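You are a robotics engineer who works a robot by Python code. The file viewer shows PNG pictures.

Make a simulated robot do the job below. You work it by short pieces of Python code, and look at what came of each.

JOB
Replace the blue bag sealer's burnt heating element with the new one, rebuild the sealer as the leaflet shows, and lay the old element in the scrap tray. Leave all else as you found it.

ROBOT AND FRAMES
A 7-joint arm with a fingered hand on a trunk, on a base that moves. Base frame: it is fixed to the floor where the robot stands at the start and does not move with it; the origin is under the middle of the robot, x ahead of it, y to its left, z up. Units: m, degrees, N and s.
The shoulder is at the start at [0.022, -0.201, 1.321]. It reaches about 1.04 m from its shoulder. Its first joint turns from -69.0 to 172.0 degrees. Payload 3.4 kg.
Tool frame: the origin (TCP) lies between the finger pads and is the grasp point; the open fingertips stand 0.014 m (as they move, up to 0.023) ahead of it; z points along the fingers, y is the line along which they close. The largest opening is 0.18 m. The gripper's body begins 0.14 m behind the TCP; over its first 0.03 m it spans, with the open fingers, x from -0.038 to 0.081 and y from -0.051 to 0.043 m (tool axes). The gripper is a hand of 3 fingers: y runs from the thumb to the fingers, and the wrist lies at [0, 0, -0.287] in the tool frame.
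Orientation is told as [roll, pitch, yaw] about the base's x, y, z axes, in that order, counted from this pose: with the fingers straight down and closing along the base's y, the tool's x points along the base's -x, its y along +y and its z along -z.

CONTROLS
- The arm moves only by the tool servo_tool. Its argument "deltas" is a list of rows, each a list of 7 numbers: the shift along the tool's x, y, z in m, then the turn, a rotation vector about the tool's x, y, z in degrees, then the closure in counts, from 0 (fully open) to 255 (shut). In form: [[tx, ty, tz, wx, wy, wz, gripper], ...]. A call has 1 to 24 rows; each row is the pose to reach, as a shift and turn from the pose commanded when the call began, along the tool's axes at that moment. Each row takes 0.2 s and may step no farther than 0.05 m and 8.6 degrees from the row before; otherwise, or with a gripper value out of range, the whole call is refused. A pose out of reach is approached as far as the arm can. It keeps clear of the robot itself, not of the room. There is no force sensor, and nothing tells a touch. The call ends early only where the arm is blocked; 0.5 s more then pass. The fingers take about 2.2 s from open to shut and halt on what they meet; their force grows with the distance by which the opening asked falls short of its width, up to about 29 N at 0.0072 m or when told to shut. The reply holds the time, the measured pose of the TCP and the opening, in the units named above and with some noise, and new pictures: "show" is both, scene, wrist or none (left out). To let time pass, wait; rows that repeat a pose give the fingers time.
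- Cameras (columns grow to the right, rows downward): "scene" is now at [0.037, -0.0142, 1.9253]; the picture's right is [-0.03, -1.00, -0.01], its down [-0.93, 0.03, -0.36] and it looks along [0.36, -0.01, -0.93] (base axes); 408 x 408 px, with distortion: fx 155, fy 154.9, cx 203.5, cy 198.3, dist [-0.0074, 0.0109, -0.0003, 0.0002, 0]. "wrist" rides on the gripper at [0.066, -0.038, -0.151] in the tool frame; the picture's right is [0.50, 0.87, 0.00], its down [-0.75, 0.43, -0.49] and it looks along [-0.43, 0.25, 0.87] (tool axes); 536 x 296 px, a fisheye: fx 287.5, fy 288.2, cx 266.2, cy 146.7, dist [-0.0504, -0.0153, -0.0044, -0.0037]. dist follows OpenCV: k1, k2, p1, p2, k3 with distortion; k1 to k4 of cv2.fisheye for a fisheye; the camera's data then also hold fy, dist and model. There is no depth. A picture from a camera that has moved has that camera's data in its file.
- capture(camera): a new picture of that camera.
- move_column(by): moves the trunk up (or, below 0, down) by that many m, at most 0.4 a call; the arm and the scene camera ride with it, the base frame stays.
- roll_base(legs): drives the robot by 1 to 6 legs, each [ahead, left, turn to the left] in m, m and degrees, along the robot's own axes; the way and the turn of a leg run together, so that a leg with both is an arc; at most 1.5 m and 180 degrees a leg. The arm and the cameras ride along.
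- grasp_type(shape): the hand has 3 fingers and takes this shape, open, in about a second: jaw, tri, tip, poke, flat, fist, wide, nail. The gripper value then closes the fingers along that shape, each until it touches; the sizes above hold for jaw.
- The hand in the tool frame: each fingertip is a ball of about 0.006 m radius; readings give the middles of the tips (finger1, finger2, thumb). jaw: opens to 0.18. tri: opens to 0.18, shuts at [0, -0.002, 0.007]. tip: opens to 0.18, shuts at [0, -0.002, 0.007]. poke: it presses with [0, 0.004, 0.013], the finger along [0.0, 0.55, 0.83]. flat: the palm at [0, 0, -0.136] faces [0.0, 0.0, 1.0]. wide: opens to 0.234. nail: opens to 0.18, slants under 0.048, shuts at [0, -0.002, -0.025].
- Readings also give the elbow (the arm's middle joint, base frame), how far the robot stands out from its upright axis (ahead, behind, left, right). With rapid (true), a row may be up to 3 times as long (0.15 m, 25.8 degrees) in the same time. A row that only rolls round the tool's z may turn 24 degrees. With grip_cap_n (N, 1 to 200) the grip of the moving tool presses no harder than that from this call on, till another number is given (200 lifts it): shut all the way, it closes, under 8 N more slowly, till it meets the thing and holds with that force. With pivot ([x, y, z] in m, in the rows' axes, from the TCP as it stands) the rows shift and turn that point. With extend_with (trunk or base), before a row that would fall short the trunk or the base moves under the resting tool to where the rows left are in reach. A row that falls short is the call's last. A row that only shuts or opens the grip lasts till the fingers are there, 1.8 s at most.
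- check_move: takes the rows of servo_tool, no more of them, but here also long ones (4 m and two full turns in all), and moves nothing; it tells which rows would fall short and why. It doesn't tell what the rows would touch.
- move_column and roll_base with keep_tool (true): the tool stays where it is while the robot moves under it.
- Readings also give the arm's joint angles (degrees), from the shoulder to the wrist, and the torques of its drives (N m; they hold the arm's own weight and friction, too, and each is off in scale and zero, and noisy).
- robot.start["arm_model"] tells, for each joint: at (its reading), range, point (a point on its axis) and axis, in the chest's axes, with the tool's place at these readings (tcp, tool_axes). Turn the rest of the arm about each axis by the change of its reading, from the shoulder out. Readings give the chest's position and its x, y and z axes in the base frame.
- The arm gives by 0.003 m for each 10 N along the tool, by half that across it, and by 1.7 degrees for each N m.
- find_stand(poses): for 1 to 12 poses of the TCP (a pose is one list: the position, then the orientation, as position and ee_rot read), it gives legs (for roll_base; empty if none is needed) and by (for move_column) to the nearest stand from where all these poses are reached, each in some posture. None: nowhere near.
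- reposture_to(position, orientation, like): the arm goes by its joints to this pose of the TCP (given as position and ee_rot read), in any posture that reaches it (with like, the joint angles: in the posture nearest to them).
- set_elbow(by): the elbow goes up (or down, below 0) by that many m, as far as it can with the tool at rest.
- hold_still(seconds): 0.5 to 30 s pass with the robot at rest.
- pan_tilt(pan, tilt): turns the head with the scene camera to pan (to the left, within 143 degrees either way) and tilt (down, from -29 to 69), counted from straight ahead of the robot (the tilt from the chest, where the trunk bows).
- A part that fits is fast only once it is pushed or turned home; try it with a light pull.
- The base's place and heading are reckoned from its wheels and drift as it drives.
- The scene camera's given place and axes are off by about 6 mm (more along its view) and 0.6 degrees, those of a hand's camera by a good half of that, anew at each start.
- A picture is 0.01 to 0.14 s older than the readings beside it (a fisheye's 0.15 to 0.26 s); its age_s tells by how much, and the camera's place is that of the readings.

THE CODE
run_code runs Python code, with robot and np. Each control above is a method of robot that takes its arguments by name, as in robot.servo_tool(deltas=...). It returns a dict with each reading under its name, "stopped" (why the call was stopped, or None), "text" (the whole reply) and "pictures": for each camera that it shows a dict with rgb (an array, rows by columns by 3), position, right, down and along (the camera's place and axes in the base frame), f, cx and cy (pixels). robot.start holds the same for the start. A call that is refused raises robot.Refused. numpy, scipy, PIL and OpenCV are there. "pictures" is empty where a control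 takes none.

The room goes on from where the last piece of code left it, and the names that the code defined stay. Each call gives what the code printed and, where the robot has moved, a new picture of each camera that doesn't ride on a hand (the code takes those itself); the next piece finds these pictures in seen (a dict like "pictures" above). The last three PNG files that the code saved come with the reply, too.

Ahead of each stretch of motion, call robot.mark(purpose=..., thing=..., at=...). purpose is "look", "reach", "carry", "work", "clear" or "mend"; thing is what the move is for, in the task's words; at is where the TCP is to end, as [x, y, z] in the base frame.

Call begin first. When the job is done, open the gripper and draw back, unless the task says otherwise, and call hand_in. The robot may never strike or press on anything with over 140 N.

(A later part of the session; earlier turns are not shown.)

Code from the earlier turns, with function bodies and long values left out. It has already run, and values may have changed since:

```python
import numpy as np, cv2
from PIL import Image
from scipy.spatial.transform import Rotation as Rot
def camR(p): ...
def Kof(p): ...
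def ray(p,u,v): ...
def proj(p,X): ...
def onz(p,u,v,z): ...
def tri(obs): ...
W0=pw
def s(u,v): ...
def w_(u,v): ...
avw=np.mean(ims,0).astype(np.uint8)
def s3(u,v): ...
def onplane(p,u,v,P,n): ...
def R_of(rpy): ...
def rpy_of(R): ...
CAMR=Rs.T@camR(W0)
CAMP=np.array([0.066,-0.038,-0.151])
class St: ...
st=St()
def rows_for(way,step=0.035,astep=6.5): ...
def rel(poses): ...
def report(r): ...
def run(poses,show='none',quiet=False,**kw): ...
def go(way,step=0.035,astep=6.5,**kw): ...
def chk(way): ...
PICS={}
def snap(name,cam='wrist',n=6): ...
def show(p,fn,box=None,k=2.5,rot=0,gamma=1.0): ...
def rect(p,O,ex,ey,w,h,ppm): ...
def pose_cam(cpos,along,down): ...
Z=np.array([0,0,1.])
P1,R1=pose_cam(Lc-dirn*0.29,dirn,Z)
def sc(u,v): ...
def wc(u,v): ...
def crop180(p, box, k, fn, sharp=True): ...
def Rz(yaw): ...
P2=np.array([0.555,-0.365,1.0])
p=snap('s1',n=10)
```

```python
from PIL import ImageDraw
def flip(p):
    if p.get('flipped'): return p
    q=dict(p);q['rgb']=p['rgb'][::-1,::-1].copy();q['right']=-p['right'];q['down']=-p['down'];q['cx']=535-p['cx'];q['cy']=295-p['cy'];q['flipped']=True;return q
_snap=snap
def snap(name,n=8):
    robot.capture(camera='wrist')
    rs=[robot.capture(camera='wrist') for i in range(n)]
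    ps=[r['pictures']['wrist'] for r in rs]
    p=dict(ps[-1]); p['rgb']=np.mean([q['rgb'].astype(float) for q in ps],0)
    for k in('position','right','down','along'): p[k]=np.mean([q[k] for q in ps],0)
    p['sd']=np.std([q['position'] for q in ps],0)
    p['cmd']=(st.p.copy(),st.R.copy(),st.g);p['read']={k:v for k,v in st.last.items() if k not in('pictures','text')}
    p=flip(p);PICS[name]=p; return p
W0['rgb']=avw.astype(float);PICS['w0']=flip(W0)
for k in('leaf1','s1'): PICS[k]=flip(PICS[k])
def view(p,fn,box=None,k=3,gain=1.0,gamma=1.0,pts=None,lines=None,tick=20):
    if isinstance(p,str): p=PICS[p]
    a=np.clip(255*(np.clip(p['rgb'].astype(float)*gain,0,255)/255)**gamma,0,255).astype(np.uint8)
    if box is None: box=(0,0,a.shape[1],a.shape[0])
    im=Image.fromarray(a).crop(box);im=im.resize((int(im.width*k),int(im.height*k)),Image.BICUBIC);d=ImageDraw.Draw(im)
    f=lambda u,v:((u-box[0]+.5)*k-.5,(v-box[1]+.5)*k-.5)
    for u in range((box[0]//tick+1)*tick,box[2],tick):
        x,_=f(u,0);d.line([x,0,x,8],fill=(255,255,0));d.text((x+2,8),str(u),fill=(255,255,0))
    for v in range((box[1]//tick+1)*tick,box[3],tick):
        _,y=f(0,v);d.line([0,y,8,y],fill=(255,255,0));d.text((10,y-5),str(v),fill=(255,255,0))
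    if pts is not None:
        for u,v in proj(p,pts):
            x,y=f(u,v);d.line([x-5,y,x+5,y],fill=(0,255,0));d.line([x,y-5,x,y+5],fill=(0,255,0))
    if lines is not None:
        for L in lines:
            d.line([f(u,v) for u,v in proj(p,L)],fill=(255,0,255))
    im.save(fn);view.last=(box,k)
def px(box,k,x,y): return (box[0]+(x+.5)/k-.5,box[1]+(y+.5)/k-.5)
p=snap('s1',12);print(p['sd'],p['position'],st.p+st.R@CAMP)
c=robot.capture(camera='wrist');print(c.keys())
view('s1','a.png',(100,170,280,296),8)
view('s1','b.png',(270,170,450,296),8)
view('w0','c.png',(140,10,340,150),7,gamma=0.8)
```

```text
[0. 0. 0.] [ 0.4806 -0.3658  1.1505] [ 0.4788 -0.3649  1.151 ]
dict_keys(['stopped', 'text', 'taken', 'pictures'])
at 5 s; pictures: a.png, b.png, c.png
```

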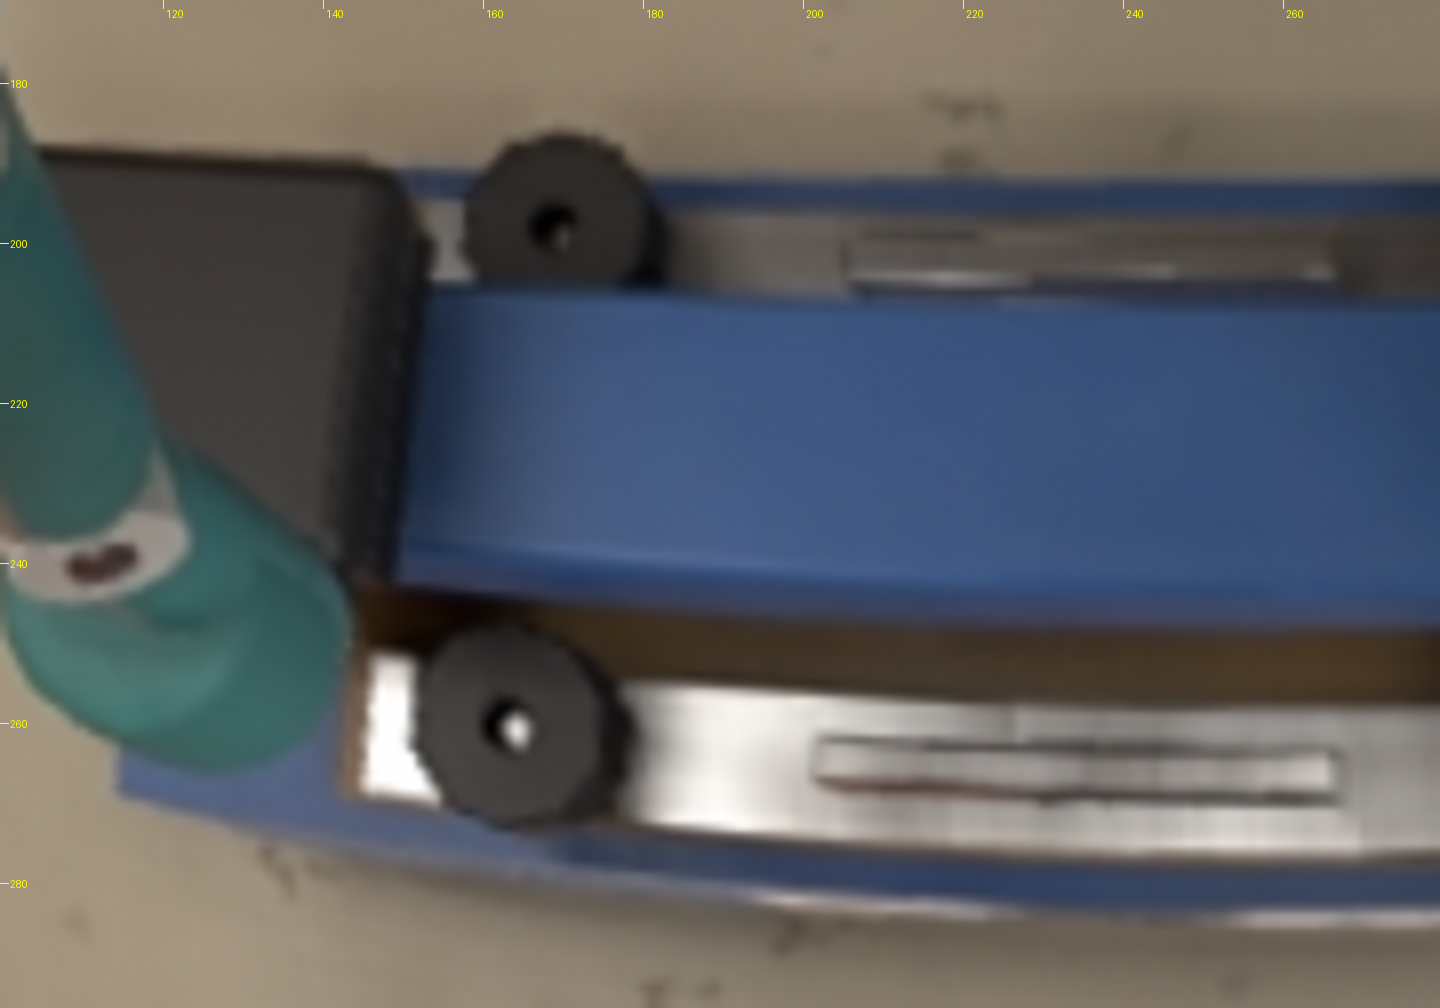

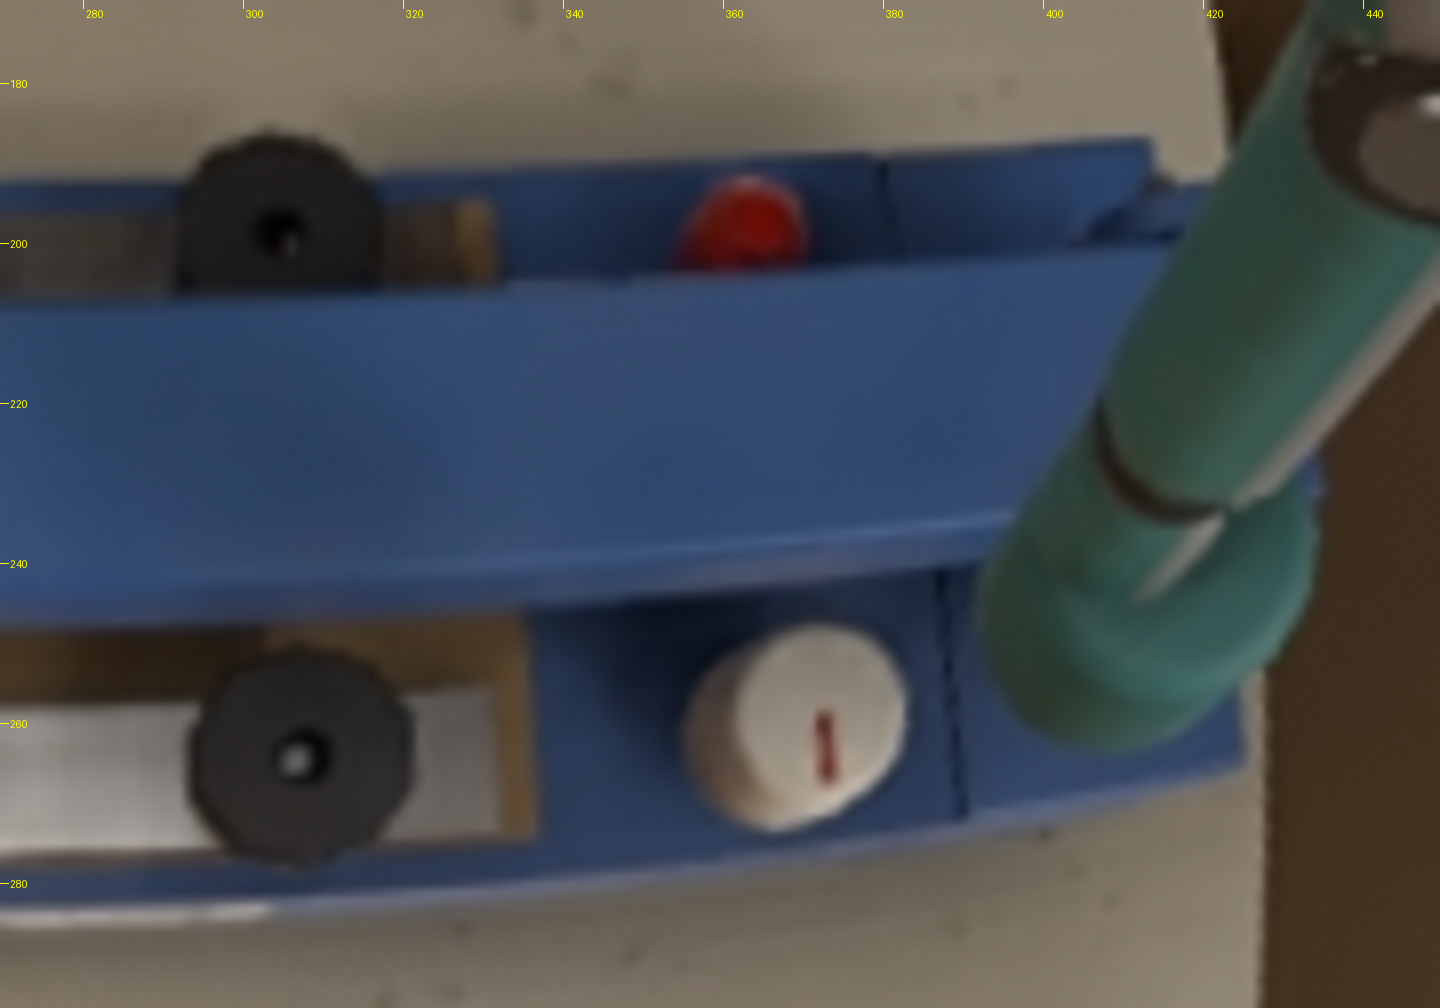

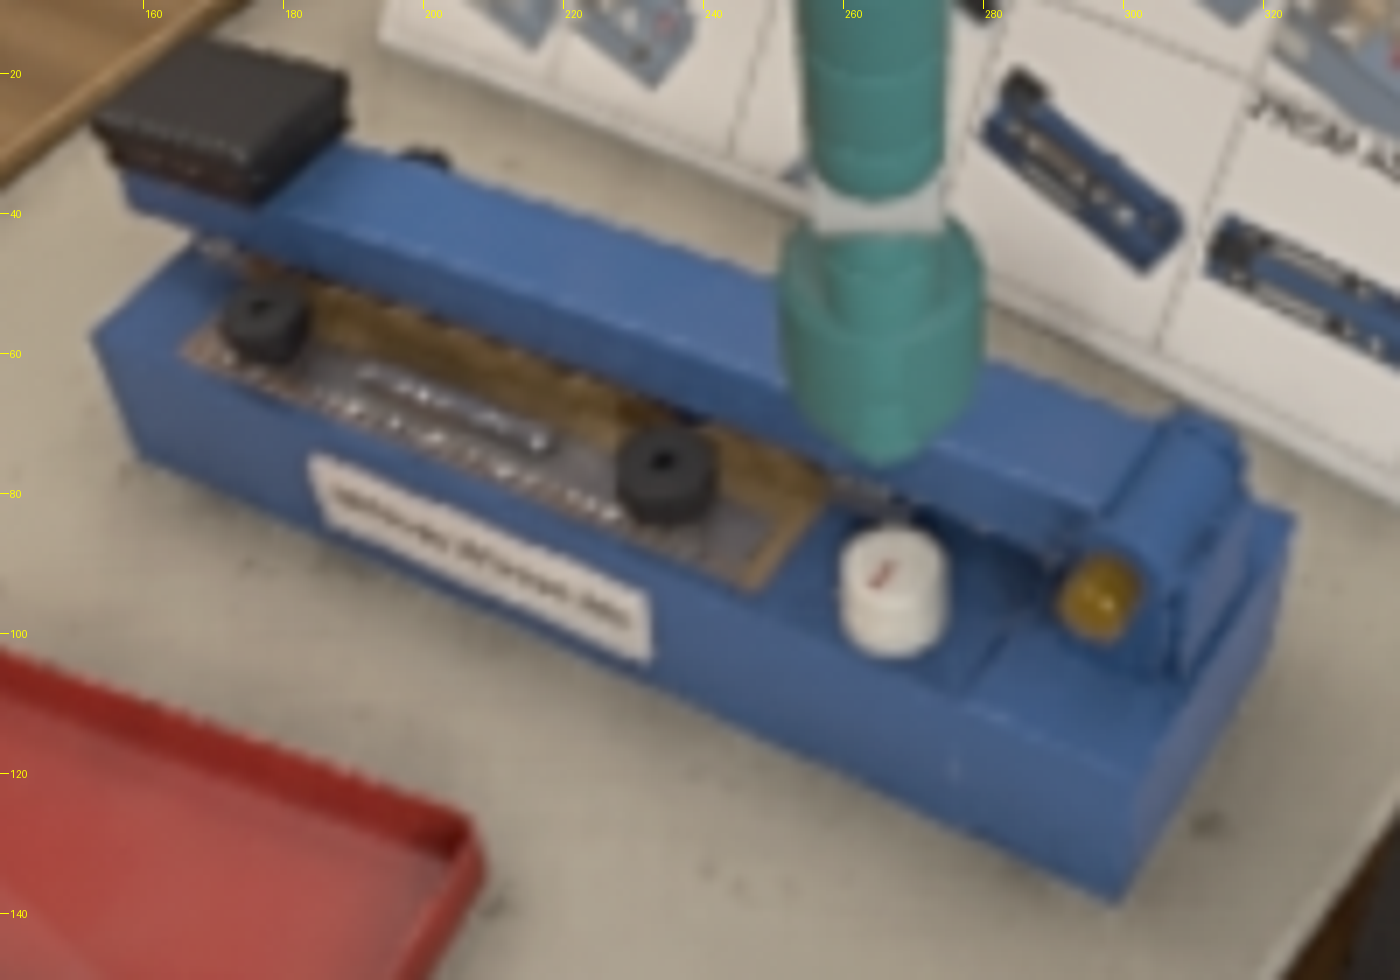

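```python
OBS={}
def add(img,box,k,**pts):
    for n,(x,y) in pts.items(): OBS.setdefault(n,{})[img]=px(box,k,x,y)
add('s1',(100,170),8,nBL=(553,226),nFL=(507,727),bFL=(116,795),cFL=(338,797),finFL=(815,762),finFR=(1337,775))
add('s1',(270,170),8,nBR=(280,232),nFR=(304,758),wk=(821,715),wmark=(826,748),cFR=(538,838),bFR=(1245,765),bBR=(1152,138))
add('w0',(140,10),7,nFL=(260,308),nFR=(662,462),wk=(893,565),wmark=(883,574),cFR=(755,592),cFL=(180,352),bFL=(90,337),bBR=(1298,517),bFR=(1140,778),pin=(1098,598),finFL=(365,372),finFR=(543,441))
def T(n):
    return tri([(PICS[i],*uv) for i,uv in OBS[n].items()])
for n in OBS:
    if len(OBS[n])>1: print(n,*T(n))
for z in(0.91,0.92,0.93):print(onz(PICS['w0'],*OBS['pin']['w0'],z))
print(robot.start['arm_model']['tcp'])
```

```text
nFL [ 0.5062 -0.2695  0.8974] [array([ 0., -0.]), array([-0.,  0.])]
bFL [ 0.4914 -0.2047  0.8762] [array([ 0.8, -0.4]), array([-0.5, -0. ])]
cFL [ 0.4964 -0.2398  0.8785] [array([ 0.6, -0.4]), array([-0.4,  0. ])]
finFL [ 0.5066 -0.3044  0.8872] [array([ 0.1, -0.1]), array([-0.1,  0. ])]
finFR [ 0.5065 -0.364   0.8889] [array([-0.4,  0.5]), array([ 0.3, -0.1])]
nFR [ 0.5068 -0.3999  0.8985] [array([-0.2,  0.3]), array([ 0.2, -0.1])]
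wk [ 0.5071 -0.4612  0.8961] [array([-0.2,  0.3]), array([ 0.2, -0.1])]
wmark [ 0.503  -0.4611  0.8972] [array([-0.2,  0.3]), array([ 0.2, -0.1])]
cFR [ 0.497  -0.4303  0.8791] [array([-0.2,  0.3]), array([ 0.2, -0.1])]
bFR [ 0.4934 -0.5298  0.8799] [array([ 0.2, -0.2]), array([-0.2,  0.1])]
bBR [ 0.5836 -0.529   0.879 ] [array([-0.1,  0.2]), array([ 0.1, -0.1])]
[ 0.5102 -0.5088  0.91  ]
[ 0.5023 -0.5119  0.92  ]
[ 0.4944 -0.5151  0.93  ]
[0.3183, -0.5569, -0.2269]
at 5 s; pictures: none, as the robot has not moved
```

```python
def tcp_from_cam(p):
    Rc=camR(p)*( np.array([-1,-1,1]) if p.get('flipped') else 1)
    R=Rot.from_matrix(Rc@np.linalg.inv(CAMR)).as_matrix();return p['position']-R@CAMP,R
P3=np.array([0.50,-0.511,0.975])
robot.mark(purpose='reach',thing='hinge pin',at=[0.505,-0.511,0.92])
r=go([(P3,Rz(-90),160)]);print(r['fingertips'])
p=snap('p1');view('p1','a.png');print(tcp_from_cam(p)[0],rpy_of(tcp_from_cam(p)[1]))
```

```text
t 7.6 pos [0.5007, -0.5101, 0.9745] rot [-0.3, 0.3, -90.2] gap 0.0661 stopped None | err mm [ 0.7  0.9 -0.5] elbow [0.136, -0.5696, 1.2837] q [65.3, 76.4, -69.0, 102.8, 83.5, -87.9, 25.6]
[[0.0341, 0.0199, 0.0063], [-0.0341, 0.02, 0.0078], [0.0, -0.0386, 0.0065]]
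[ 0.4992 -0.5117  0.9733] [ -0.2277   0.1847 -90.1236]
at 8 s; pictures: scene, a.png
```

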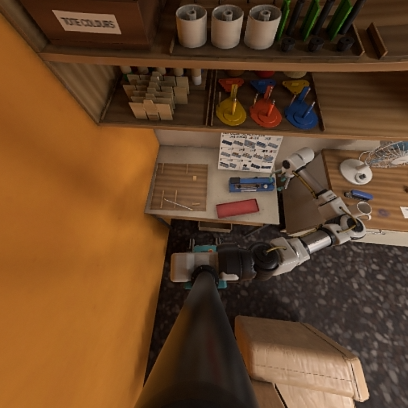

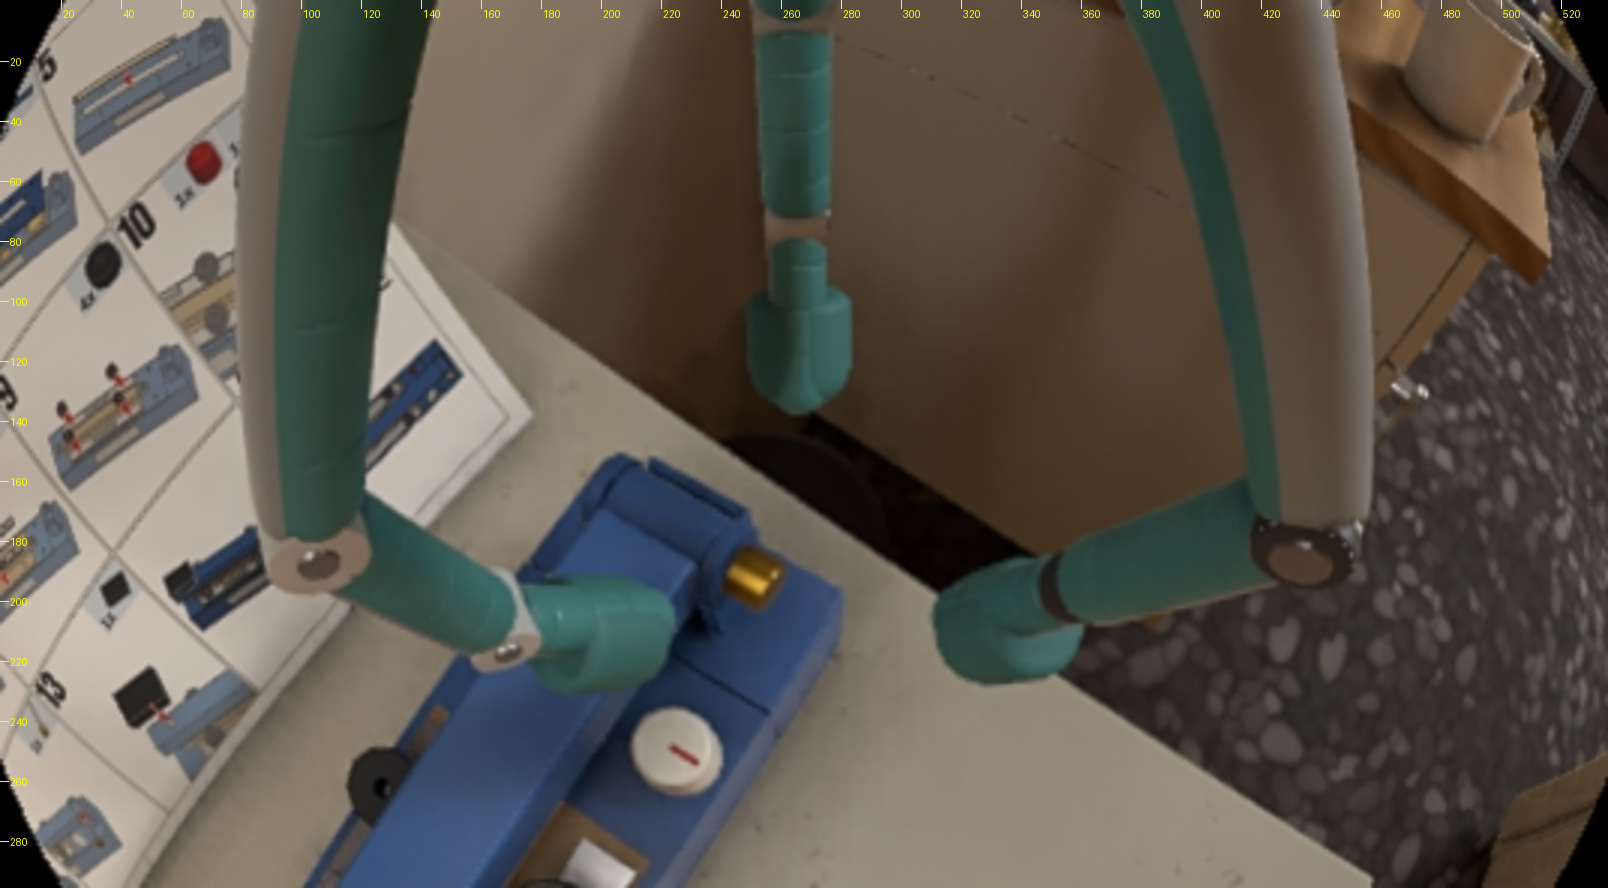

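```python
view('p1','a.png',(160,140,300,280),9,gamma=0.75,tick=10)
view('w0','b.png',(270,55,335,125),16,gamma=0.7,tick=10)
view('p1','c.png',(150,60,380,240),6,gamma=0.8)
```

```text
at 8 s; pictures: a.png, b.png, c.png
```

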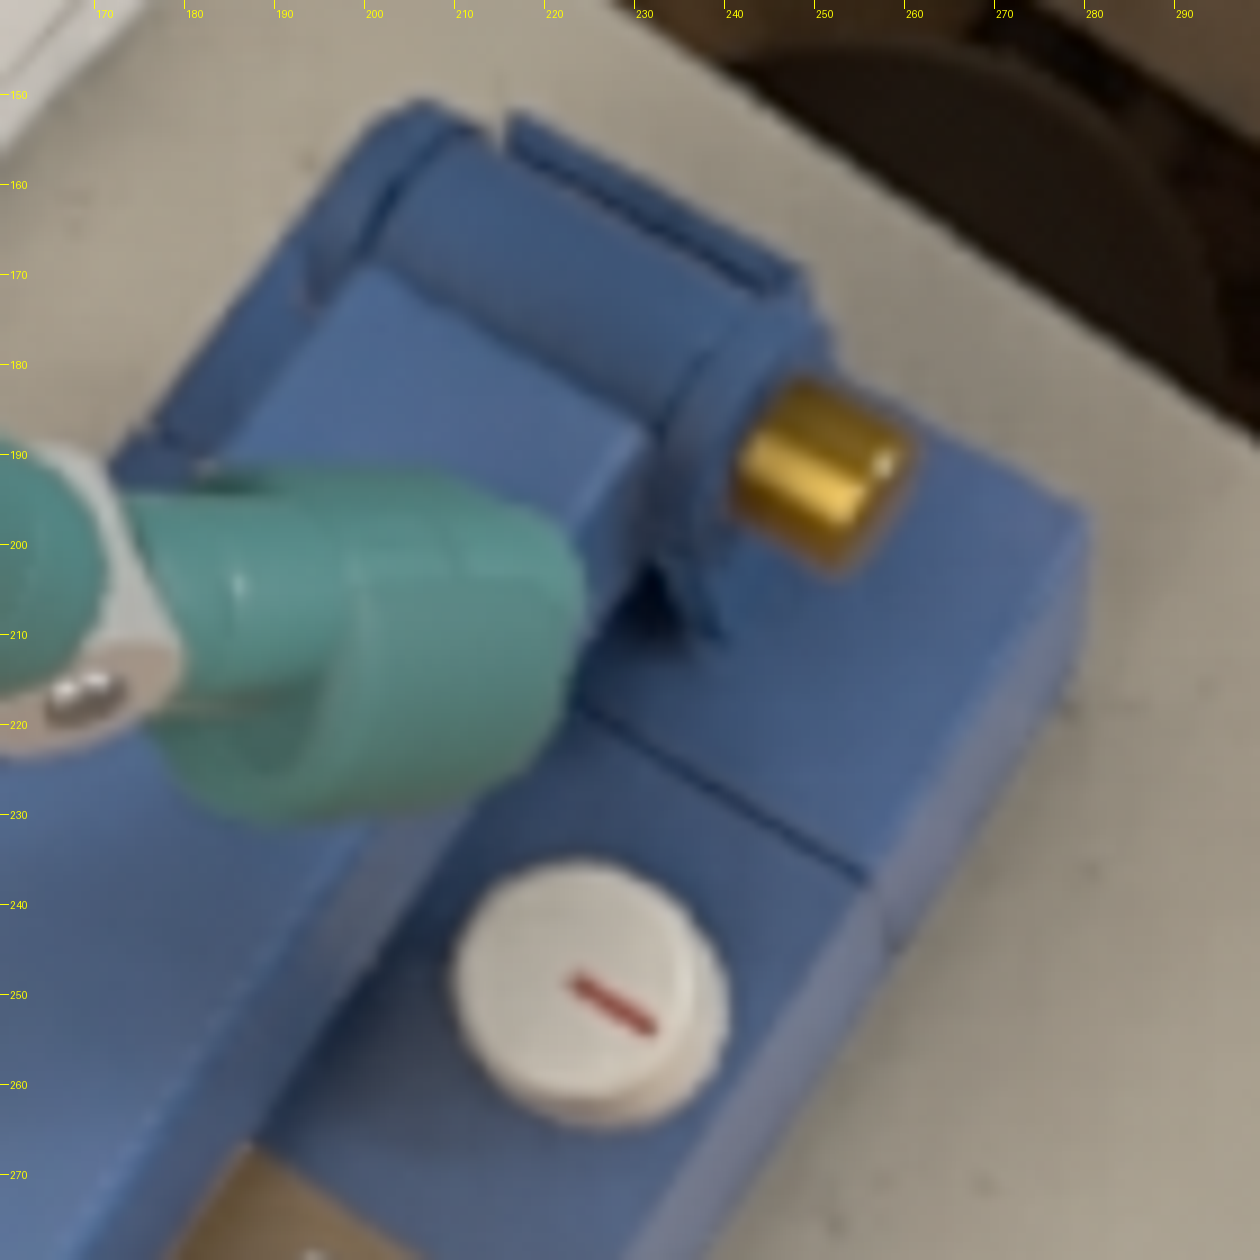

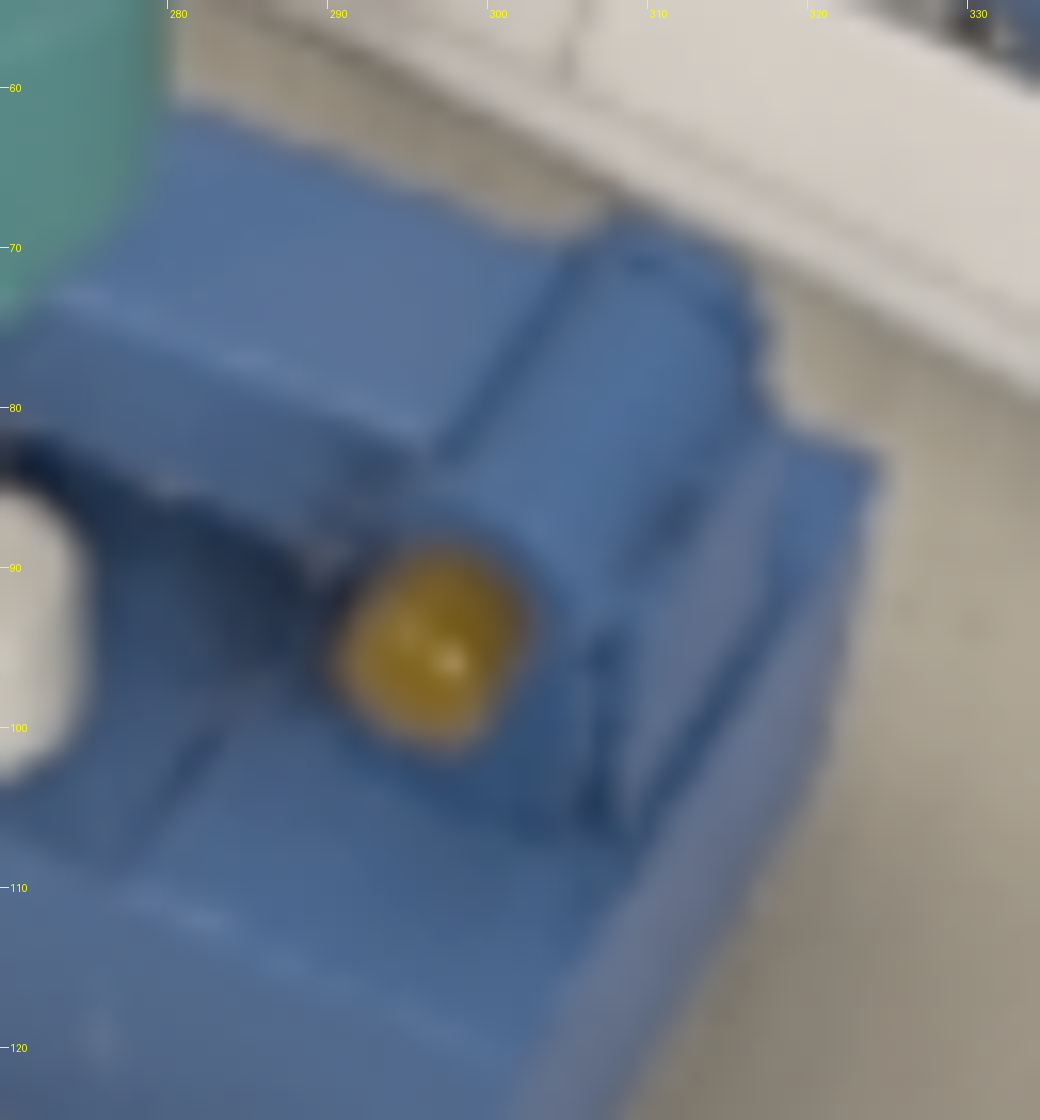

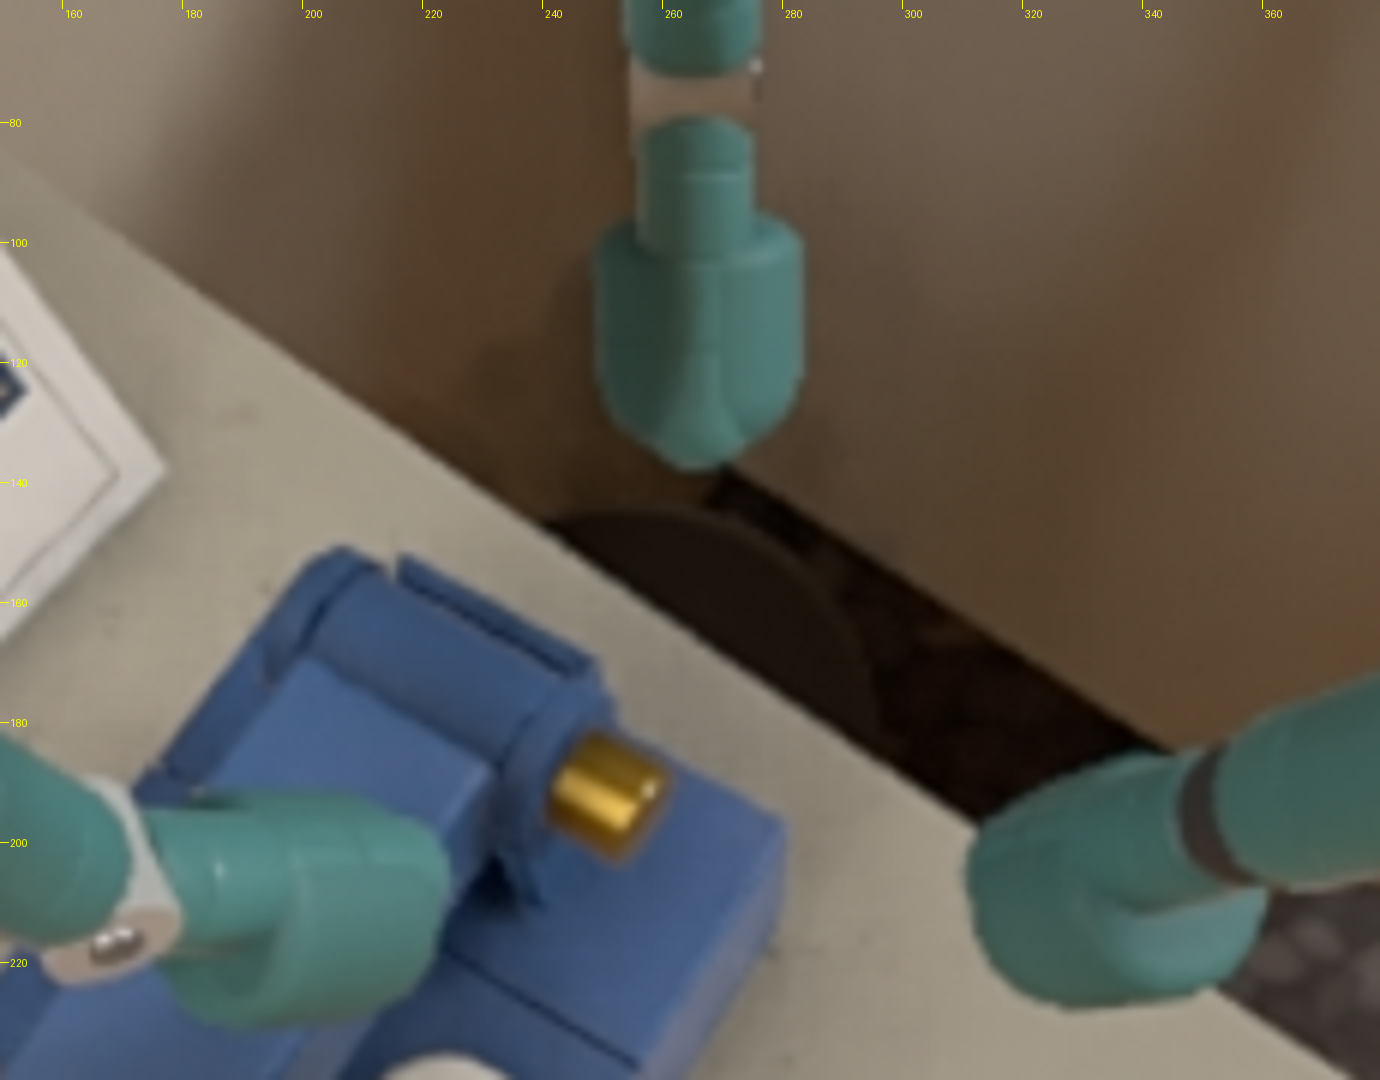

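```python
add('p1',(160,140),9,pin=(824,475),wk=(572,980),wmark=(613,1005),bFR=(1090,510))
add('w0',(270,55),16,pin=(433,648))
for n in('pin','wk','wmark','bFR'):print(n,*T(n))
pc=T('pin')[0]
p=PICS['p1']
for uv in[(805,378),(728,510),(920,435),(843,578)]:print(onz(p,*px((160,140),9,*uv),pc[2]))
for uv in[(370,265),(648,430),(515,115),(800,268)]:print([onz(p,*px((160,140),9,*uv),z) for z in (0.915,0.92)])
def circ(c,ax,r,n=33):
    ax=np.array(ax,float);a=np.cross(ax,[0.3,0.5,0.8]);a/=np.linalg.norm(a);b=np.cross(ax,a);t=np.linspace(0,2*np.pi,n)
    return np.array(c)+r*(np.outer(np.cos(t),a)+np.outer(np.sin(t),b))
def tipcirc(p,tips=None,r=0.006):
    P,R=tcp_from_cam(p);out=[]
    for f in (tips or p['read']['fingertips']):
        c=P+R@f;d=c-p['position'];out.append(circ(c,d/np.linalg.norm(d),r))
    return out
view('p1','a.png',(150,60,380,240),6,gamma=0.8,lines=tipcirc(p)+[circ(pc+[dx,0,0],[1,0,0],0.007) for dx in(-.006,.006)])
view('s1','b.png',lines=tipcirc(PICS['s1']))
```

```text
pin [ 0.5136 -0.5088  0.9073] [array([ 0.7, -0.3]), array([0.4, 1.4])]
wk [ 0.5089 -0.4605  0.8954] [array([-1.3, -1.4]), array([ 0.4, -0.7]), array([3.4, 0.7])]
wmark [ 0.5046 -0.4604  0.8965] [array([-1.2, -1.2]), array([ 0.4, -0.7]), array([3.2, 0.6])]
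bFR [ 0.4946 -0.5292  0.8789] [array([-0.8, -1.1]), array([-0.2, -0.3]), array([ 2.1, -0.3])]
[ 0.5209 -0.5168  0.9073]
[ 0.5201 -0.5024  0.9073]
[ 0.509  -0.5172  0.9073]
[ 0.508  -0.5021  0.9073]
[array([ 0.559 , -0.5033,  0.915 ]), array([ 0.5567, -0.502 ,  0.92  ])]
[array([ 0.5281, -0.5031,  0.915 ]), array([ 0.5265, -0.5017,  0.92  ])]
[array([ 0.5561, -0.523 ,  0.915 ]), array([ 0.5539, -0.5212,  0.92  ])]
[array([ 0.5247, -0.5231,  0.915 ]), array([ 0.5232, -0.5213,  0.92  ])]
at 8 s; pictures: a.png, b.png
```

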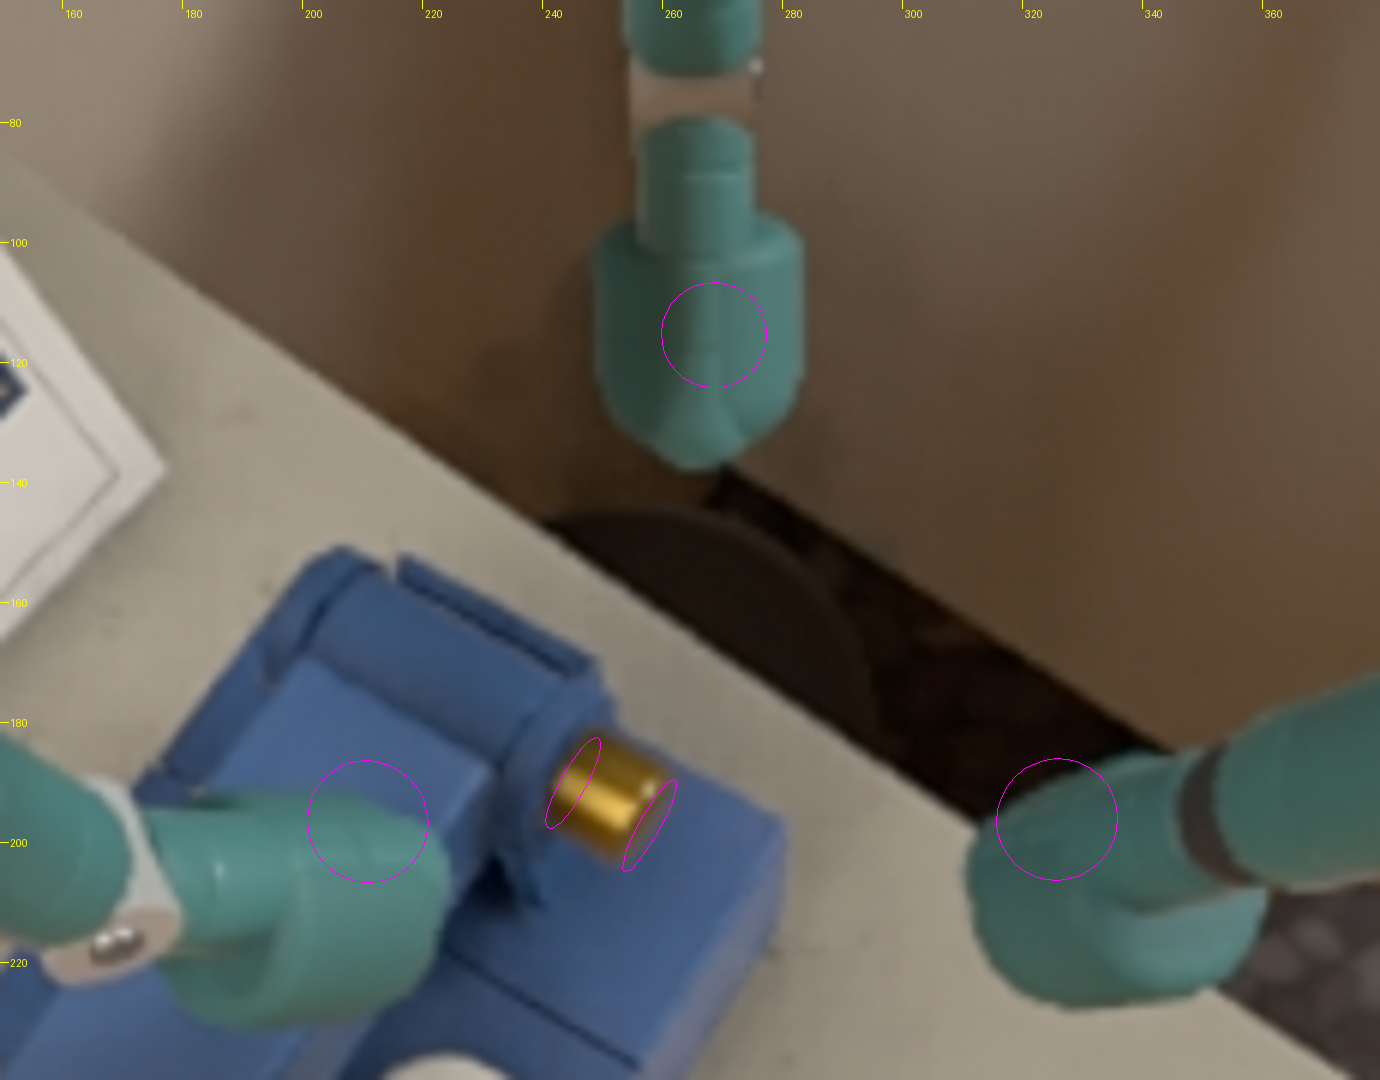

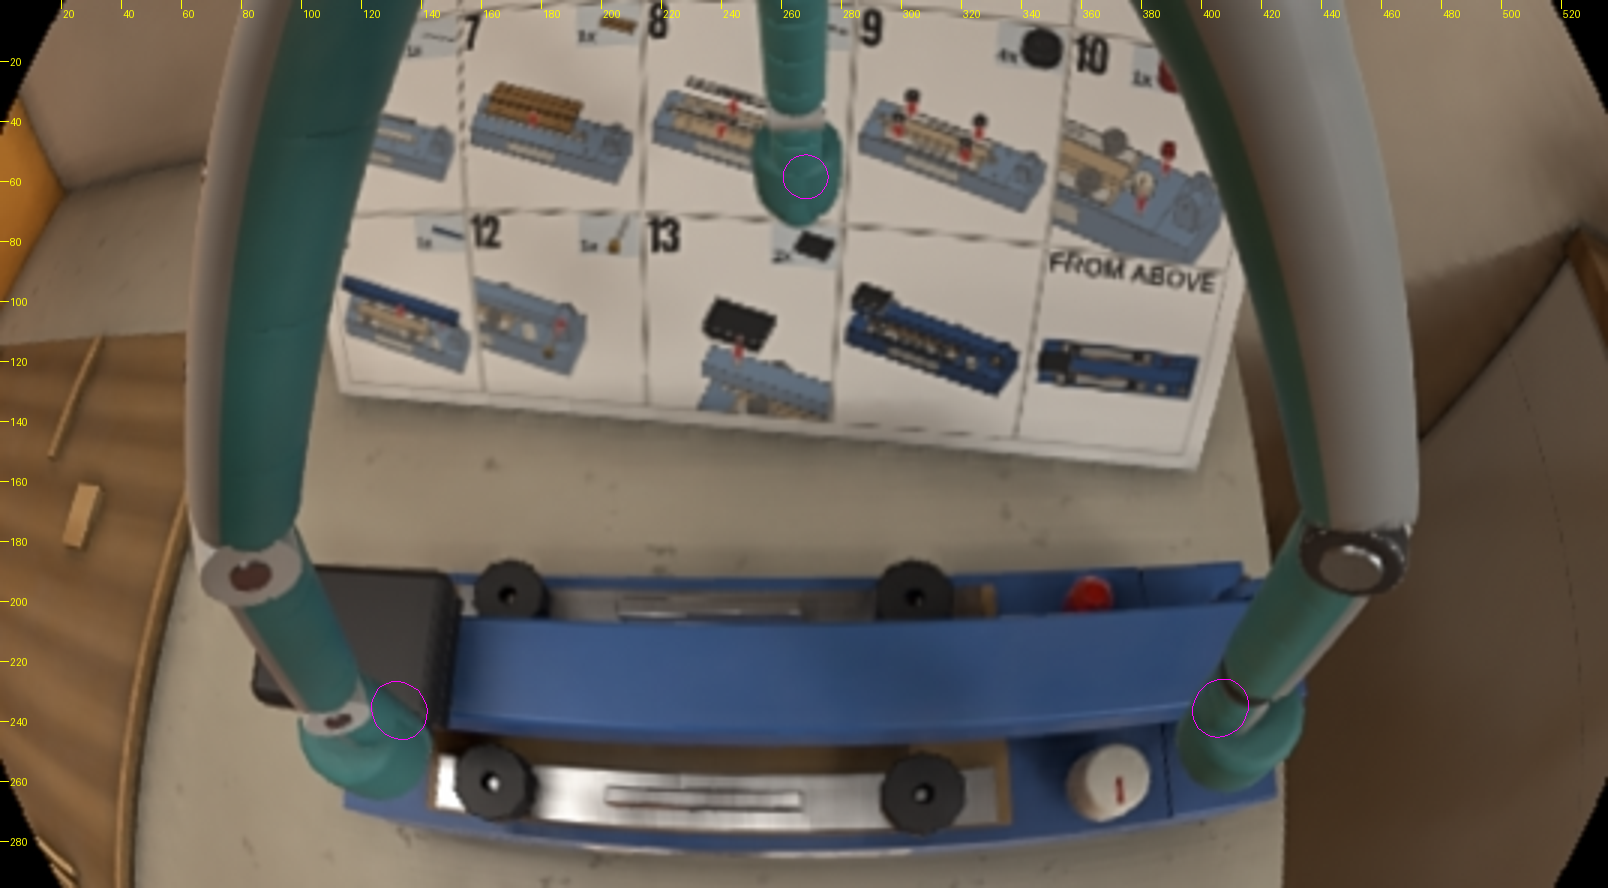

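```python
from scipy.optimize import least_squares
for n,uv in dict(LBL=[('w0',px((140,10),7,380,42)),('s1',(338/3-.33,393/3-.33)),('leaf1',(325/3-.33,808/3-.33))],
                 LBR=[('s1',(1198/3-.33,470/3-.33)),('p1',px((150,60),6,168,468)),('leaf1',(1250/3-.33,802/3-.33))]).items():
    OBS[n]=dict(uv);print(n,*T(n))
LBL,LBR=T('LBL')[0],T('LBR')[0]
ex=(LBR-LBL)/np.linalg.norm(LBR-LBL);nh=np.cross(Z,ex)
OBS['k4']={'leaf1':(1070/3-.33,414/3-.33),'s1':(1041/3-.33,48/3-.33),'p1':(102/3-.33,265/3-.33)};print(*T('k4'))
up=T('k4')[0]-LBL;up-=ex*(up@ex);up/=np.linalg.norm(up);print(up,np.linalg.norm(LBR-LBL))
LP=(LBL+up*0.30,ex,-up,0.42,0.30)
ims=[rect(PICS[k],*LP,1600) for k in('leaf1','s1','p1','w0')]
Image.fromarray(np.vstack([np.hstack(ims[:2]),np.hstack(ims[2:])])).save('a.png')
```

```text
LBL [ 0.6993 -0.1278  0.8247] [array([ 0.2, -0.2]), array([ 1.3, -1.6]), array([-1.4,  2. ])]
LBR [ 0.6535 -0.5479  0.8265] [array([-0.3, -2.1]), array([-0.2, -0.8]), array([0.3, 2.6])]
[ 0.7552 -0.4575  0.9745] [array([-0.6,  2. ]), array([ 1.5, -1.9]), array([-0.3,  0.8])]
[ 0.5211 -0.0531  0.8518] 0.4225126146503468
at 8 s; pictures: a.png
```

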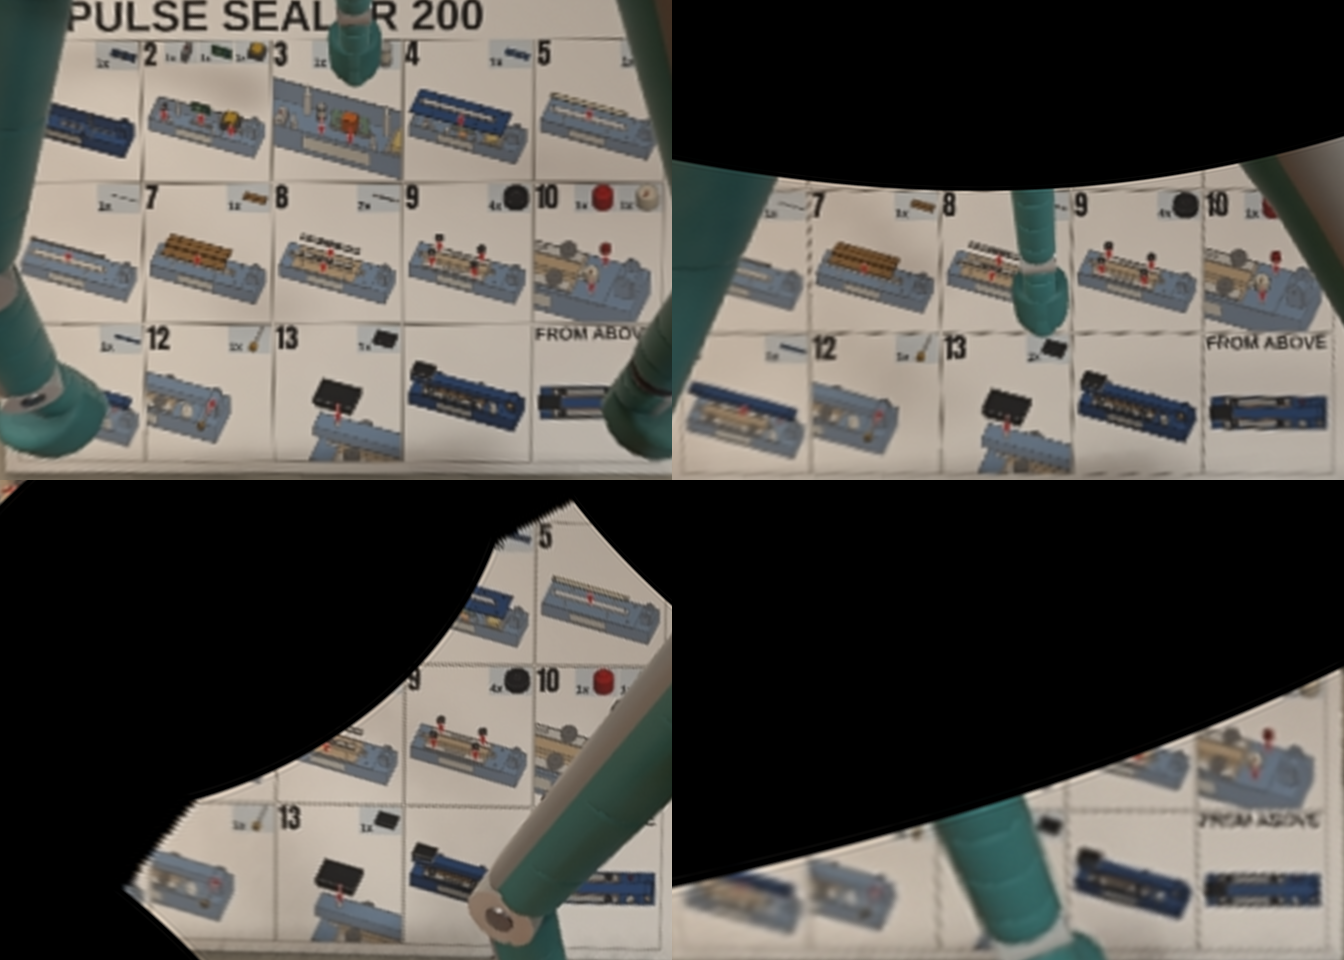

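```python
def gray(a): return cv2.GaussianBlur(cv2.cvtColor(a,cv2.COLOR_RGB2GRAY).astype(np.float32),(0,0),1.2)
def match(ga,gb,x,y,h=20,s=14):
    H,W=ga.shape
    if min(x,y)<h+s or x>=W-h-s or y>=H-h-s: return None
    t=ga[y-h:y+h+1,x-h:x+h+1];w=gb[y-h-s:y+h+s+1,x-h-s:x+h+s+1]
    m=cv2.matchTemplate(w,t,cv2.TM_CCOEFF_NORMED);j,i=np.unravel_index(m.argmax(),m.shape)
    if not(0<i<2*s and 0<j<2*s): return None
    dx=(m[j,i-1]-m[j,i+1])/(2*(m[j,i-1]-2*m[j,i]+m[j,i+1]));dy=(m[j-1,i]-m[j+1,i])/(2*(m[j-1,i]-2*m[j,i]+m[j+1,i]))
    return x+i-s+dx,y+j-s+dy,m[j,i]
names=['leaf1','s1','p1','w0'];G=[gray(a) for a in ims]
def plane_uv(p,PL,ppm,x,y): return tuple(proj(p,PL[0]+PL[1]*(x+.5)/ppm+PL[2]*(y+.5)/ppm)[0])
cnt={}
for ref in (0,1):
    for c in cv2.goodFeaturesToTrack(G[ref],90,0.03,22,blockSize=11)[:,0]:
        x,y=int(c[0]),int(c[1]);o={names[ref]:plane_uv(PICS[names[ref]],LP,1600,x,y)}
        if ims[ref][max(0,y-20):y+21,max(0,x-20):x+21].sum(2).min()==0: continue
        for j in range(4):
            if j==ref: continue
            m=match(G[ref],G[j],x,y)
            if m and m[2]>0.92: o[names[j]]=plane_uv(PICS[names[j]],LP,1600,m[0],m[1]);cnt[names[j]]=cnt.get(names[j],0)+1
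        if len(o)>1: OBS[f'L{ref}_{x}_{y}']=o
print(cnt,len(OBS))
HE=np.zeros(6)
def corr(p,he=None,dv=None):
    """camera with corrected mount (he: shift in tool axes, rotvec in tool axes)"""
    he=HE if he is None else he
    raw=p.get('raw',p);P,R=tcp_from_cam(raw);q=dict(p);q['raw']={k:raw[k] for k in('position','right','down','along','flipped')}
    dR=R@Rot.from_rotvec(he[3:]).as_matrix()@R.T;pos=raw['position']+R@he[:3]
    if dv is not None:
        D=Rot.from_rotvec(dv[3:]).as_matrix();dR=D@dR;pos=P+D@(pos-P)+dv[:3]
    q['position']=pos
    for k in('right','down','along'): q[k]=dR@raw[k]
    return q
from scipy.sparse import lil_matrix
def BA(keys=None,sp=0.0005,sr=0.1,verbose=True):
    keys=[k for k in (keys or OBS) if len(OBS[k])>1];imgs=sorted({i for k in keys for i in OBS[k]})
    X0=np.array([T(k)[0] for k in keys]);idx={i:[j for j,k in enumerate(keys) if i in OBS[k]] for i in imgs};uv={i:np.array([OBS[keys[j]][i] for j in idx[i]]) for i in imgs}
    ni=len(imgs)
    def res(v):
        he=v[:6];X=v[6+6*ni:].reshape(-1,3);out=[he[:3]/0.004,he[3:]/np.radians(0.45)]
        for a,i in enumerate(imgs):
            dv=v[6+6*a:12+6*a];out+=[dv[:3]/sp,dv[3:]/np.radians(sr),((proj(corr(PICS[i],he,dv),X[idx[i]])-uv[i])/0.5).ravel()]
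        return np.concatenate(out)
    v0=np.concatenate([HE,np.zeros(6*ni),X0.ravel()])
    s=least_squares(res,v0,loss='soft_l1',x_scale=1e-3,max_nfev=40);cov=np.linalg.inv(s.jac.T@s.jac);sd=np.sqrt(np.diag(cov))
    if verbose:
        print('he mm',s.x[:3]*1e3,'deg',np.degrees(s.x[3:6]),'sd',sd[:3]*1e3,np.degrees(sd[3:6]),'rms',np.sqrt(np.mean(s.fun**2)))
        for a,i in enumerate(imgs): print(' ',i,np.round(s.x[6+6*a:9+6*a]*1e3,2),np.round(np.degrees(s.x[9+6*a:12+6*a]),2))
    return s.x[:6],dict(zip(keys,s.x[6+6*ni:].reshape(-1,3))),{i:s.x[6+6*a:12+6*a] for a,i in enumerate(imgs)}
he,XX,DV=BA()
for k in XX:
    if k[:2] not in('L0','L1'):print(k,XX[k])
```

```text
{'s1': 38, 'p1': 47, 'w0': 35, 'leaf1': 55} 119
he mm [ -2.5069  -1.9915 -10.3076] deg [-0.3029 -0.0513  0.2207] sd [0.8935 0.872  2.0304] [0.1305 0.1417 0.156 ] rms 0.49720835058021734
  leaf1 [-0.13  0.04 -0.01] [ 0.05  0.05 -0.05]
  p1 [-0.04  0.02  0.06] [-0.03 -0.    1.1 ]
  s1 [ 0.22 -0.04  0.05] [-0.01 -0.27 -0.12]
  w0 [-0.04 -0.01 -0.1 ] [-0.01  0.1   0.02]
nFL [ 0.5091 -0.2724  0.9106]
bFL [ 0.4946 -0.2073  0.8895]
cFL [ 0.4994 -0.2424  0.8917]
finFL [ 0.5093 -0.3068  0.9001]
finFR [ 0.5093 -0.3663  0.9013]
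nFR [ 0.5092 -0.4017  0.9108]
wk [ 0.5093 -0.4624  0.908 ]
wmark [ 0.505  -0.4624  0.909 ]
cFR [ 0.4995 -0.4319  0.8911]
bFR [ 0.4953 -0.5305  0.891 ]
bBR [ 0.5851 -0.5306  0.8908]
pin [ 0.5122 -0.5109  0.9223]
LBL [ 0.6978 -0.1332  0.8412]
LBR [ 0.6512 -0.5474  0.8401]
k4 [ 0.7461 -0.4569  0.9903]
at 8 s; pictures: none, as the robot has not moved
```

```python
def shift(a,b,box):
    ga=cv2.cvtColor(a['rgb'].astype(np.float32),cv2.COLOR_RGB2GRAY)[box[1]:box[3],box[0]:box[2]];gb=cv2.cvtColor(b['rgb'].astype(np.float32),cv2.COLOR_RGB2GRAY)[box[1]:box[3],box[0]:box[2]]
    w=np.eye(2,3,dtype=np.float32);cc,w=cv2.findTransformECC(ga,gb,w,cv2.MOTION_TRANSLATION,(3,100,1e-6),None,3);return w[:,2],cc
q=snap('p1b');print(shift(PICS['p1'],q,(10,40,75,200)),q['position'],q['age_s'],rpy_of(tcp_from_cam(q)[1]))
r=robot.hold_still(seconds=0.5);report(r);st.last=r
q=snap('p1c');print(shift(PICS['p1'],q,(10,40,75,200)),shift(PICS['p1'],q,(200,150,290,270)),q['position'],q['age_s'],rpy_of(tcp_from_cam(q)[1]),r['fingertips'])
```

```text
(array([-0.0007,  0.0005], dtype=float32), 0.9999918116173994) [ 0.4619 -0.4461  1.1247] 0.239 [ -0.2277   0.1847 -90.1236]
t 8.1 pos [0.5004, -0.5103, 0.9748] rot [-0.3, 0.2, -90.1] gap 0.067 stopped None | err mm [ 0.4  0.7 -0.2] elbow [0.136, -0.5696, 1.2837] q [65.3, 76.4, -69.0, 102.9, 83.5, -88.0, 25.5]
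(array([-4.0204,  5.7586], dtype=float32), 0.9680402932565472) (array([-2.2072,  3.1539], dtype=float32), 0.9869339504023167) [ 0.4616 -0.4461  1.1249] 0.247 [ -0.2324   0.1061 -90.0494] [[0.0345, 0.02, 0.0078], [-0.0347, 0.02, 0.0077], [0.0, -0.04, 0.0065]]
at 8 s; pictures: scene
```

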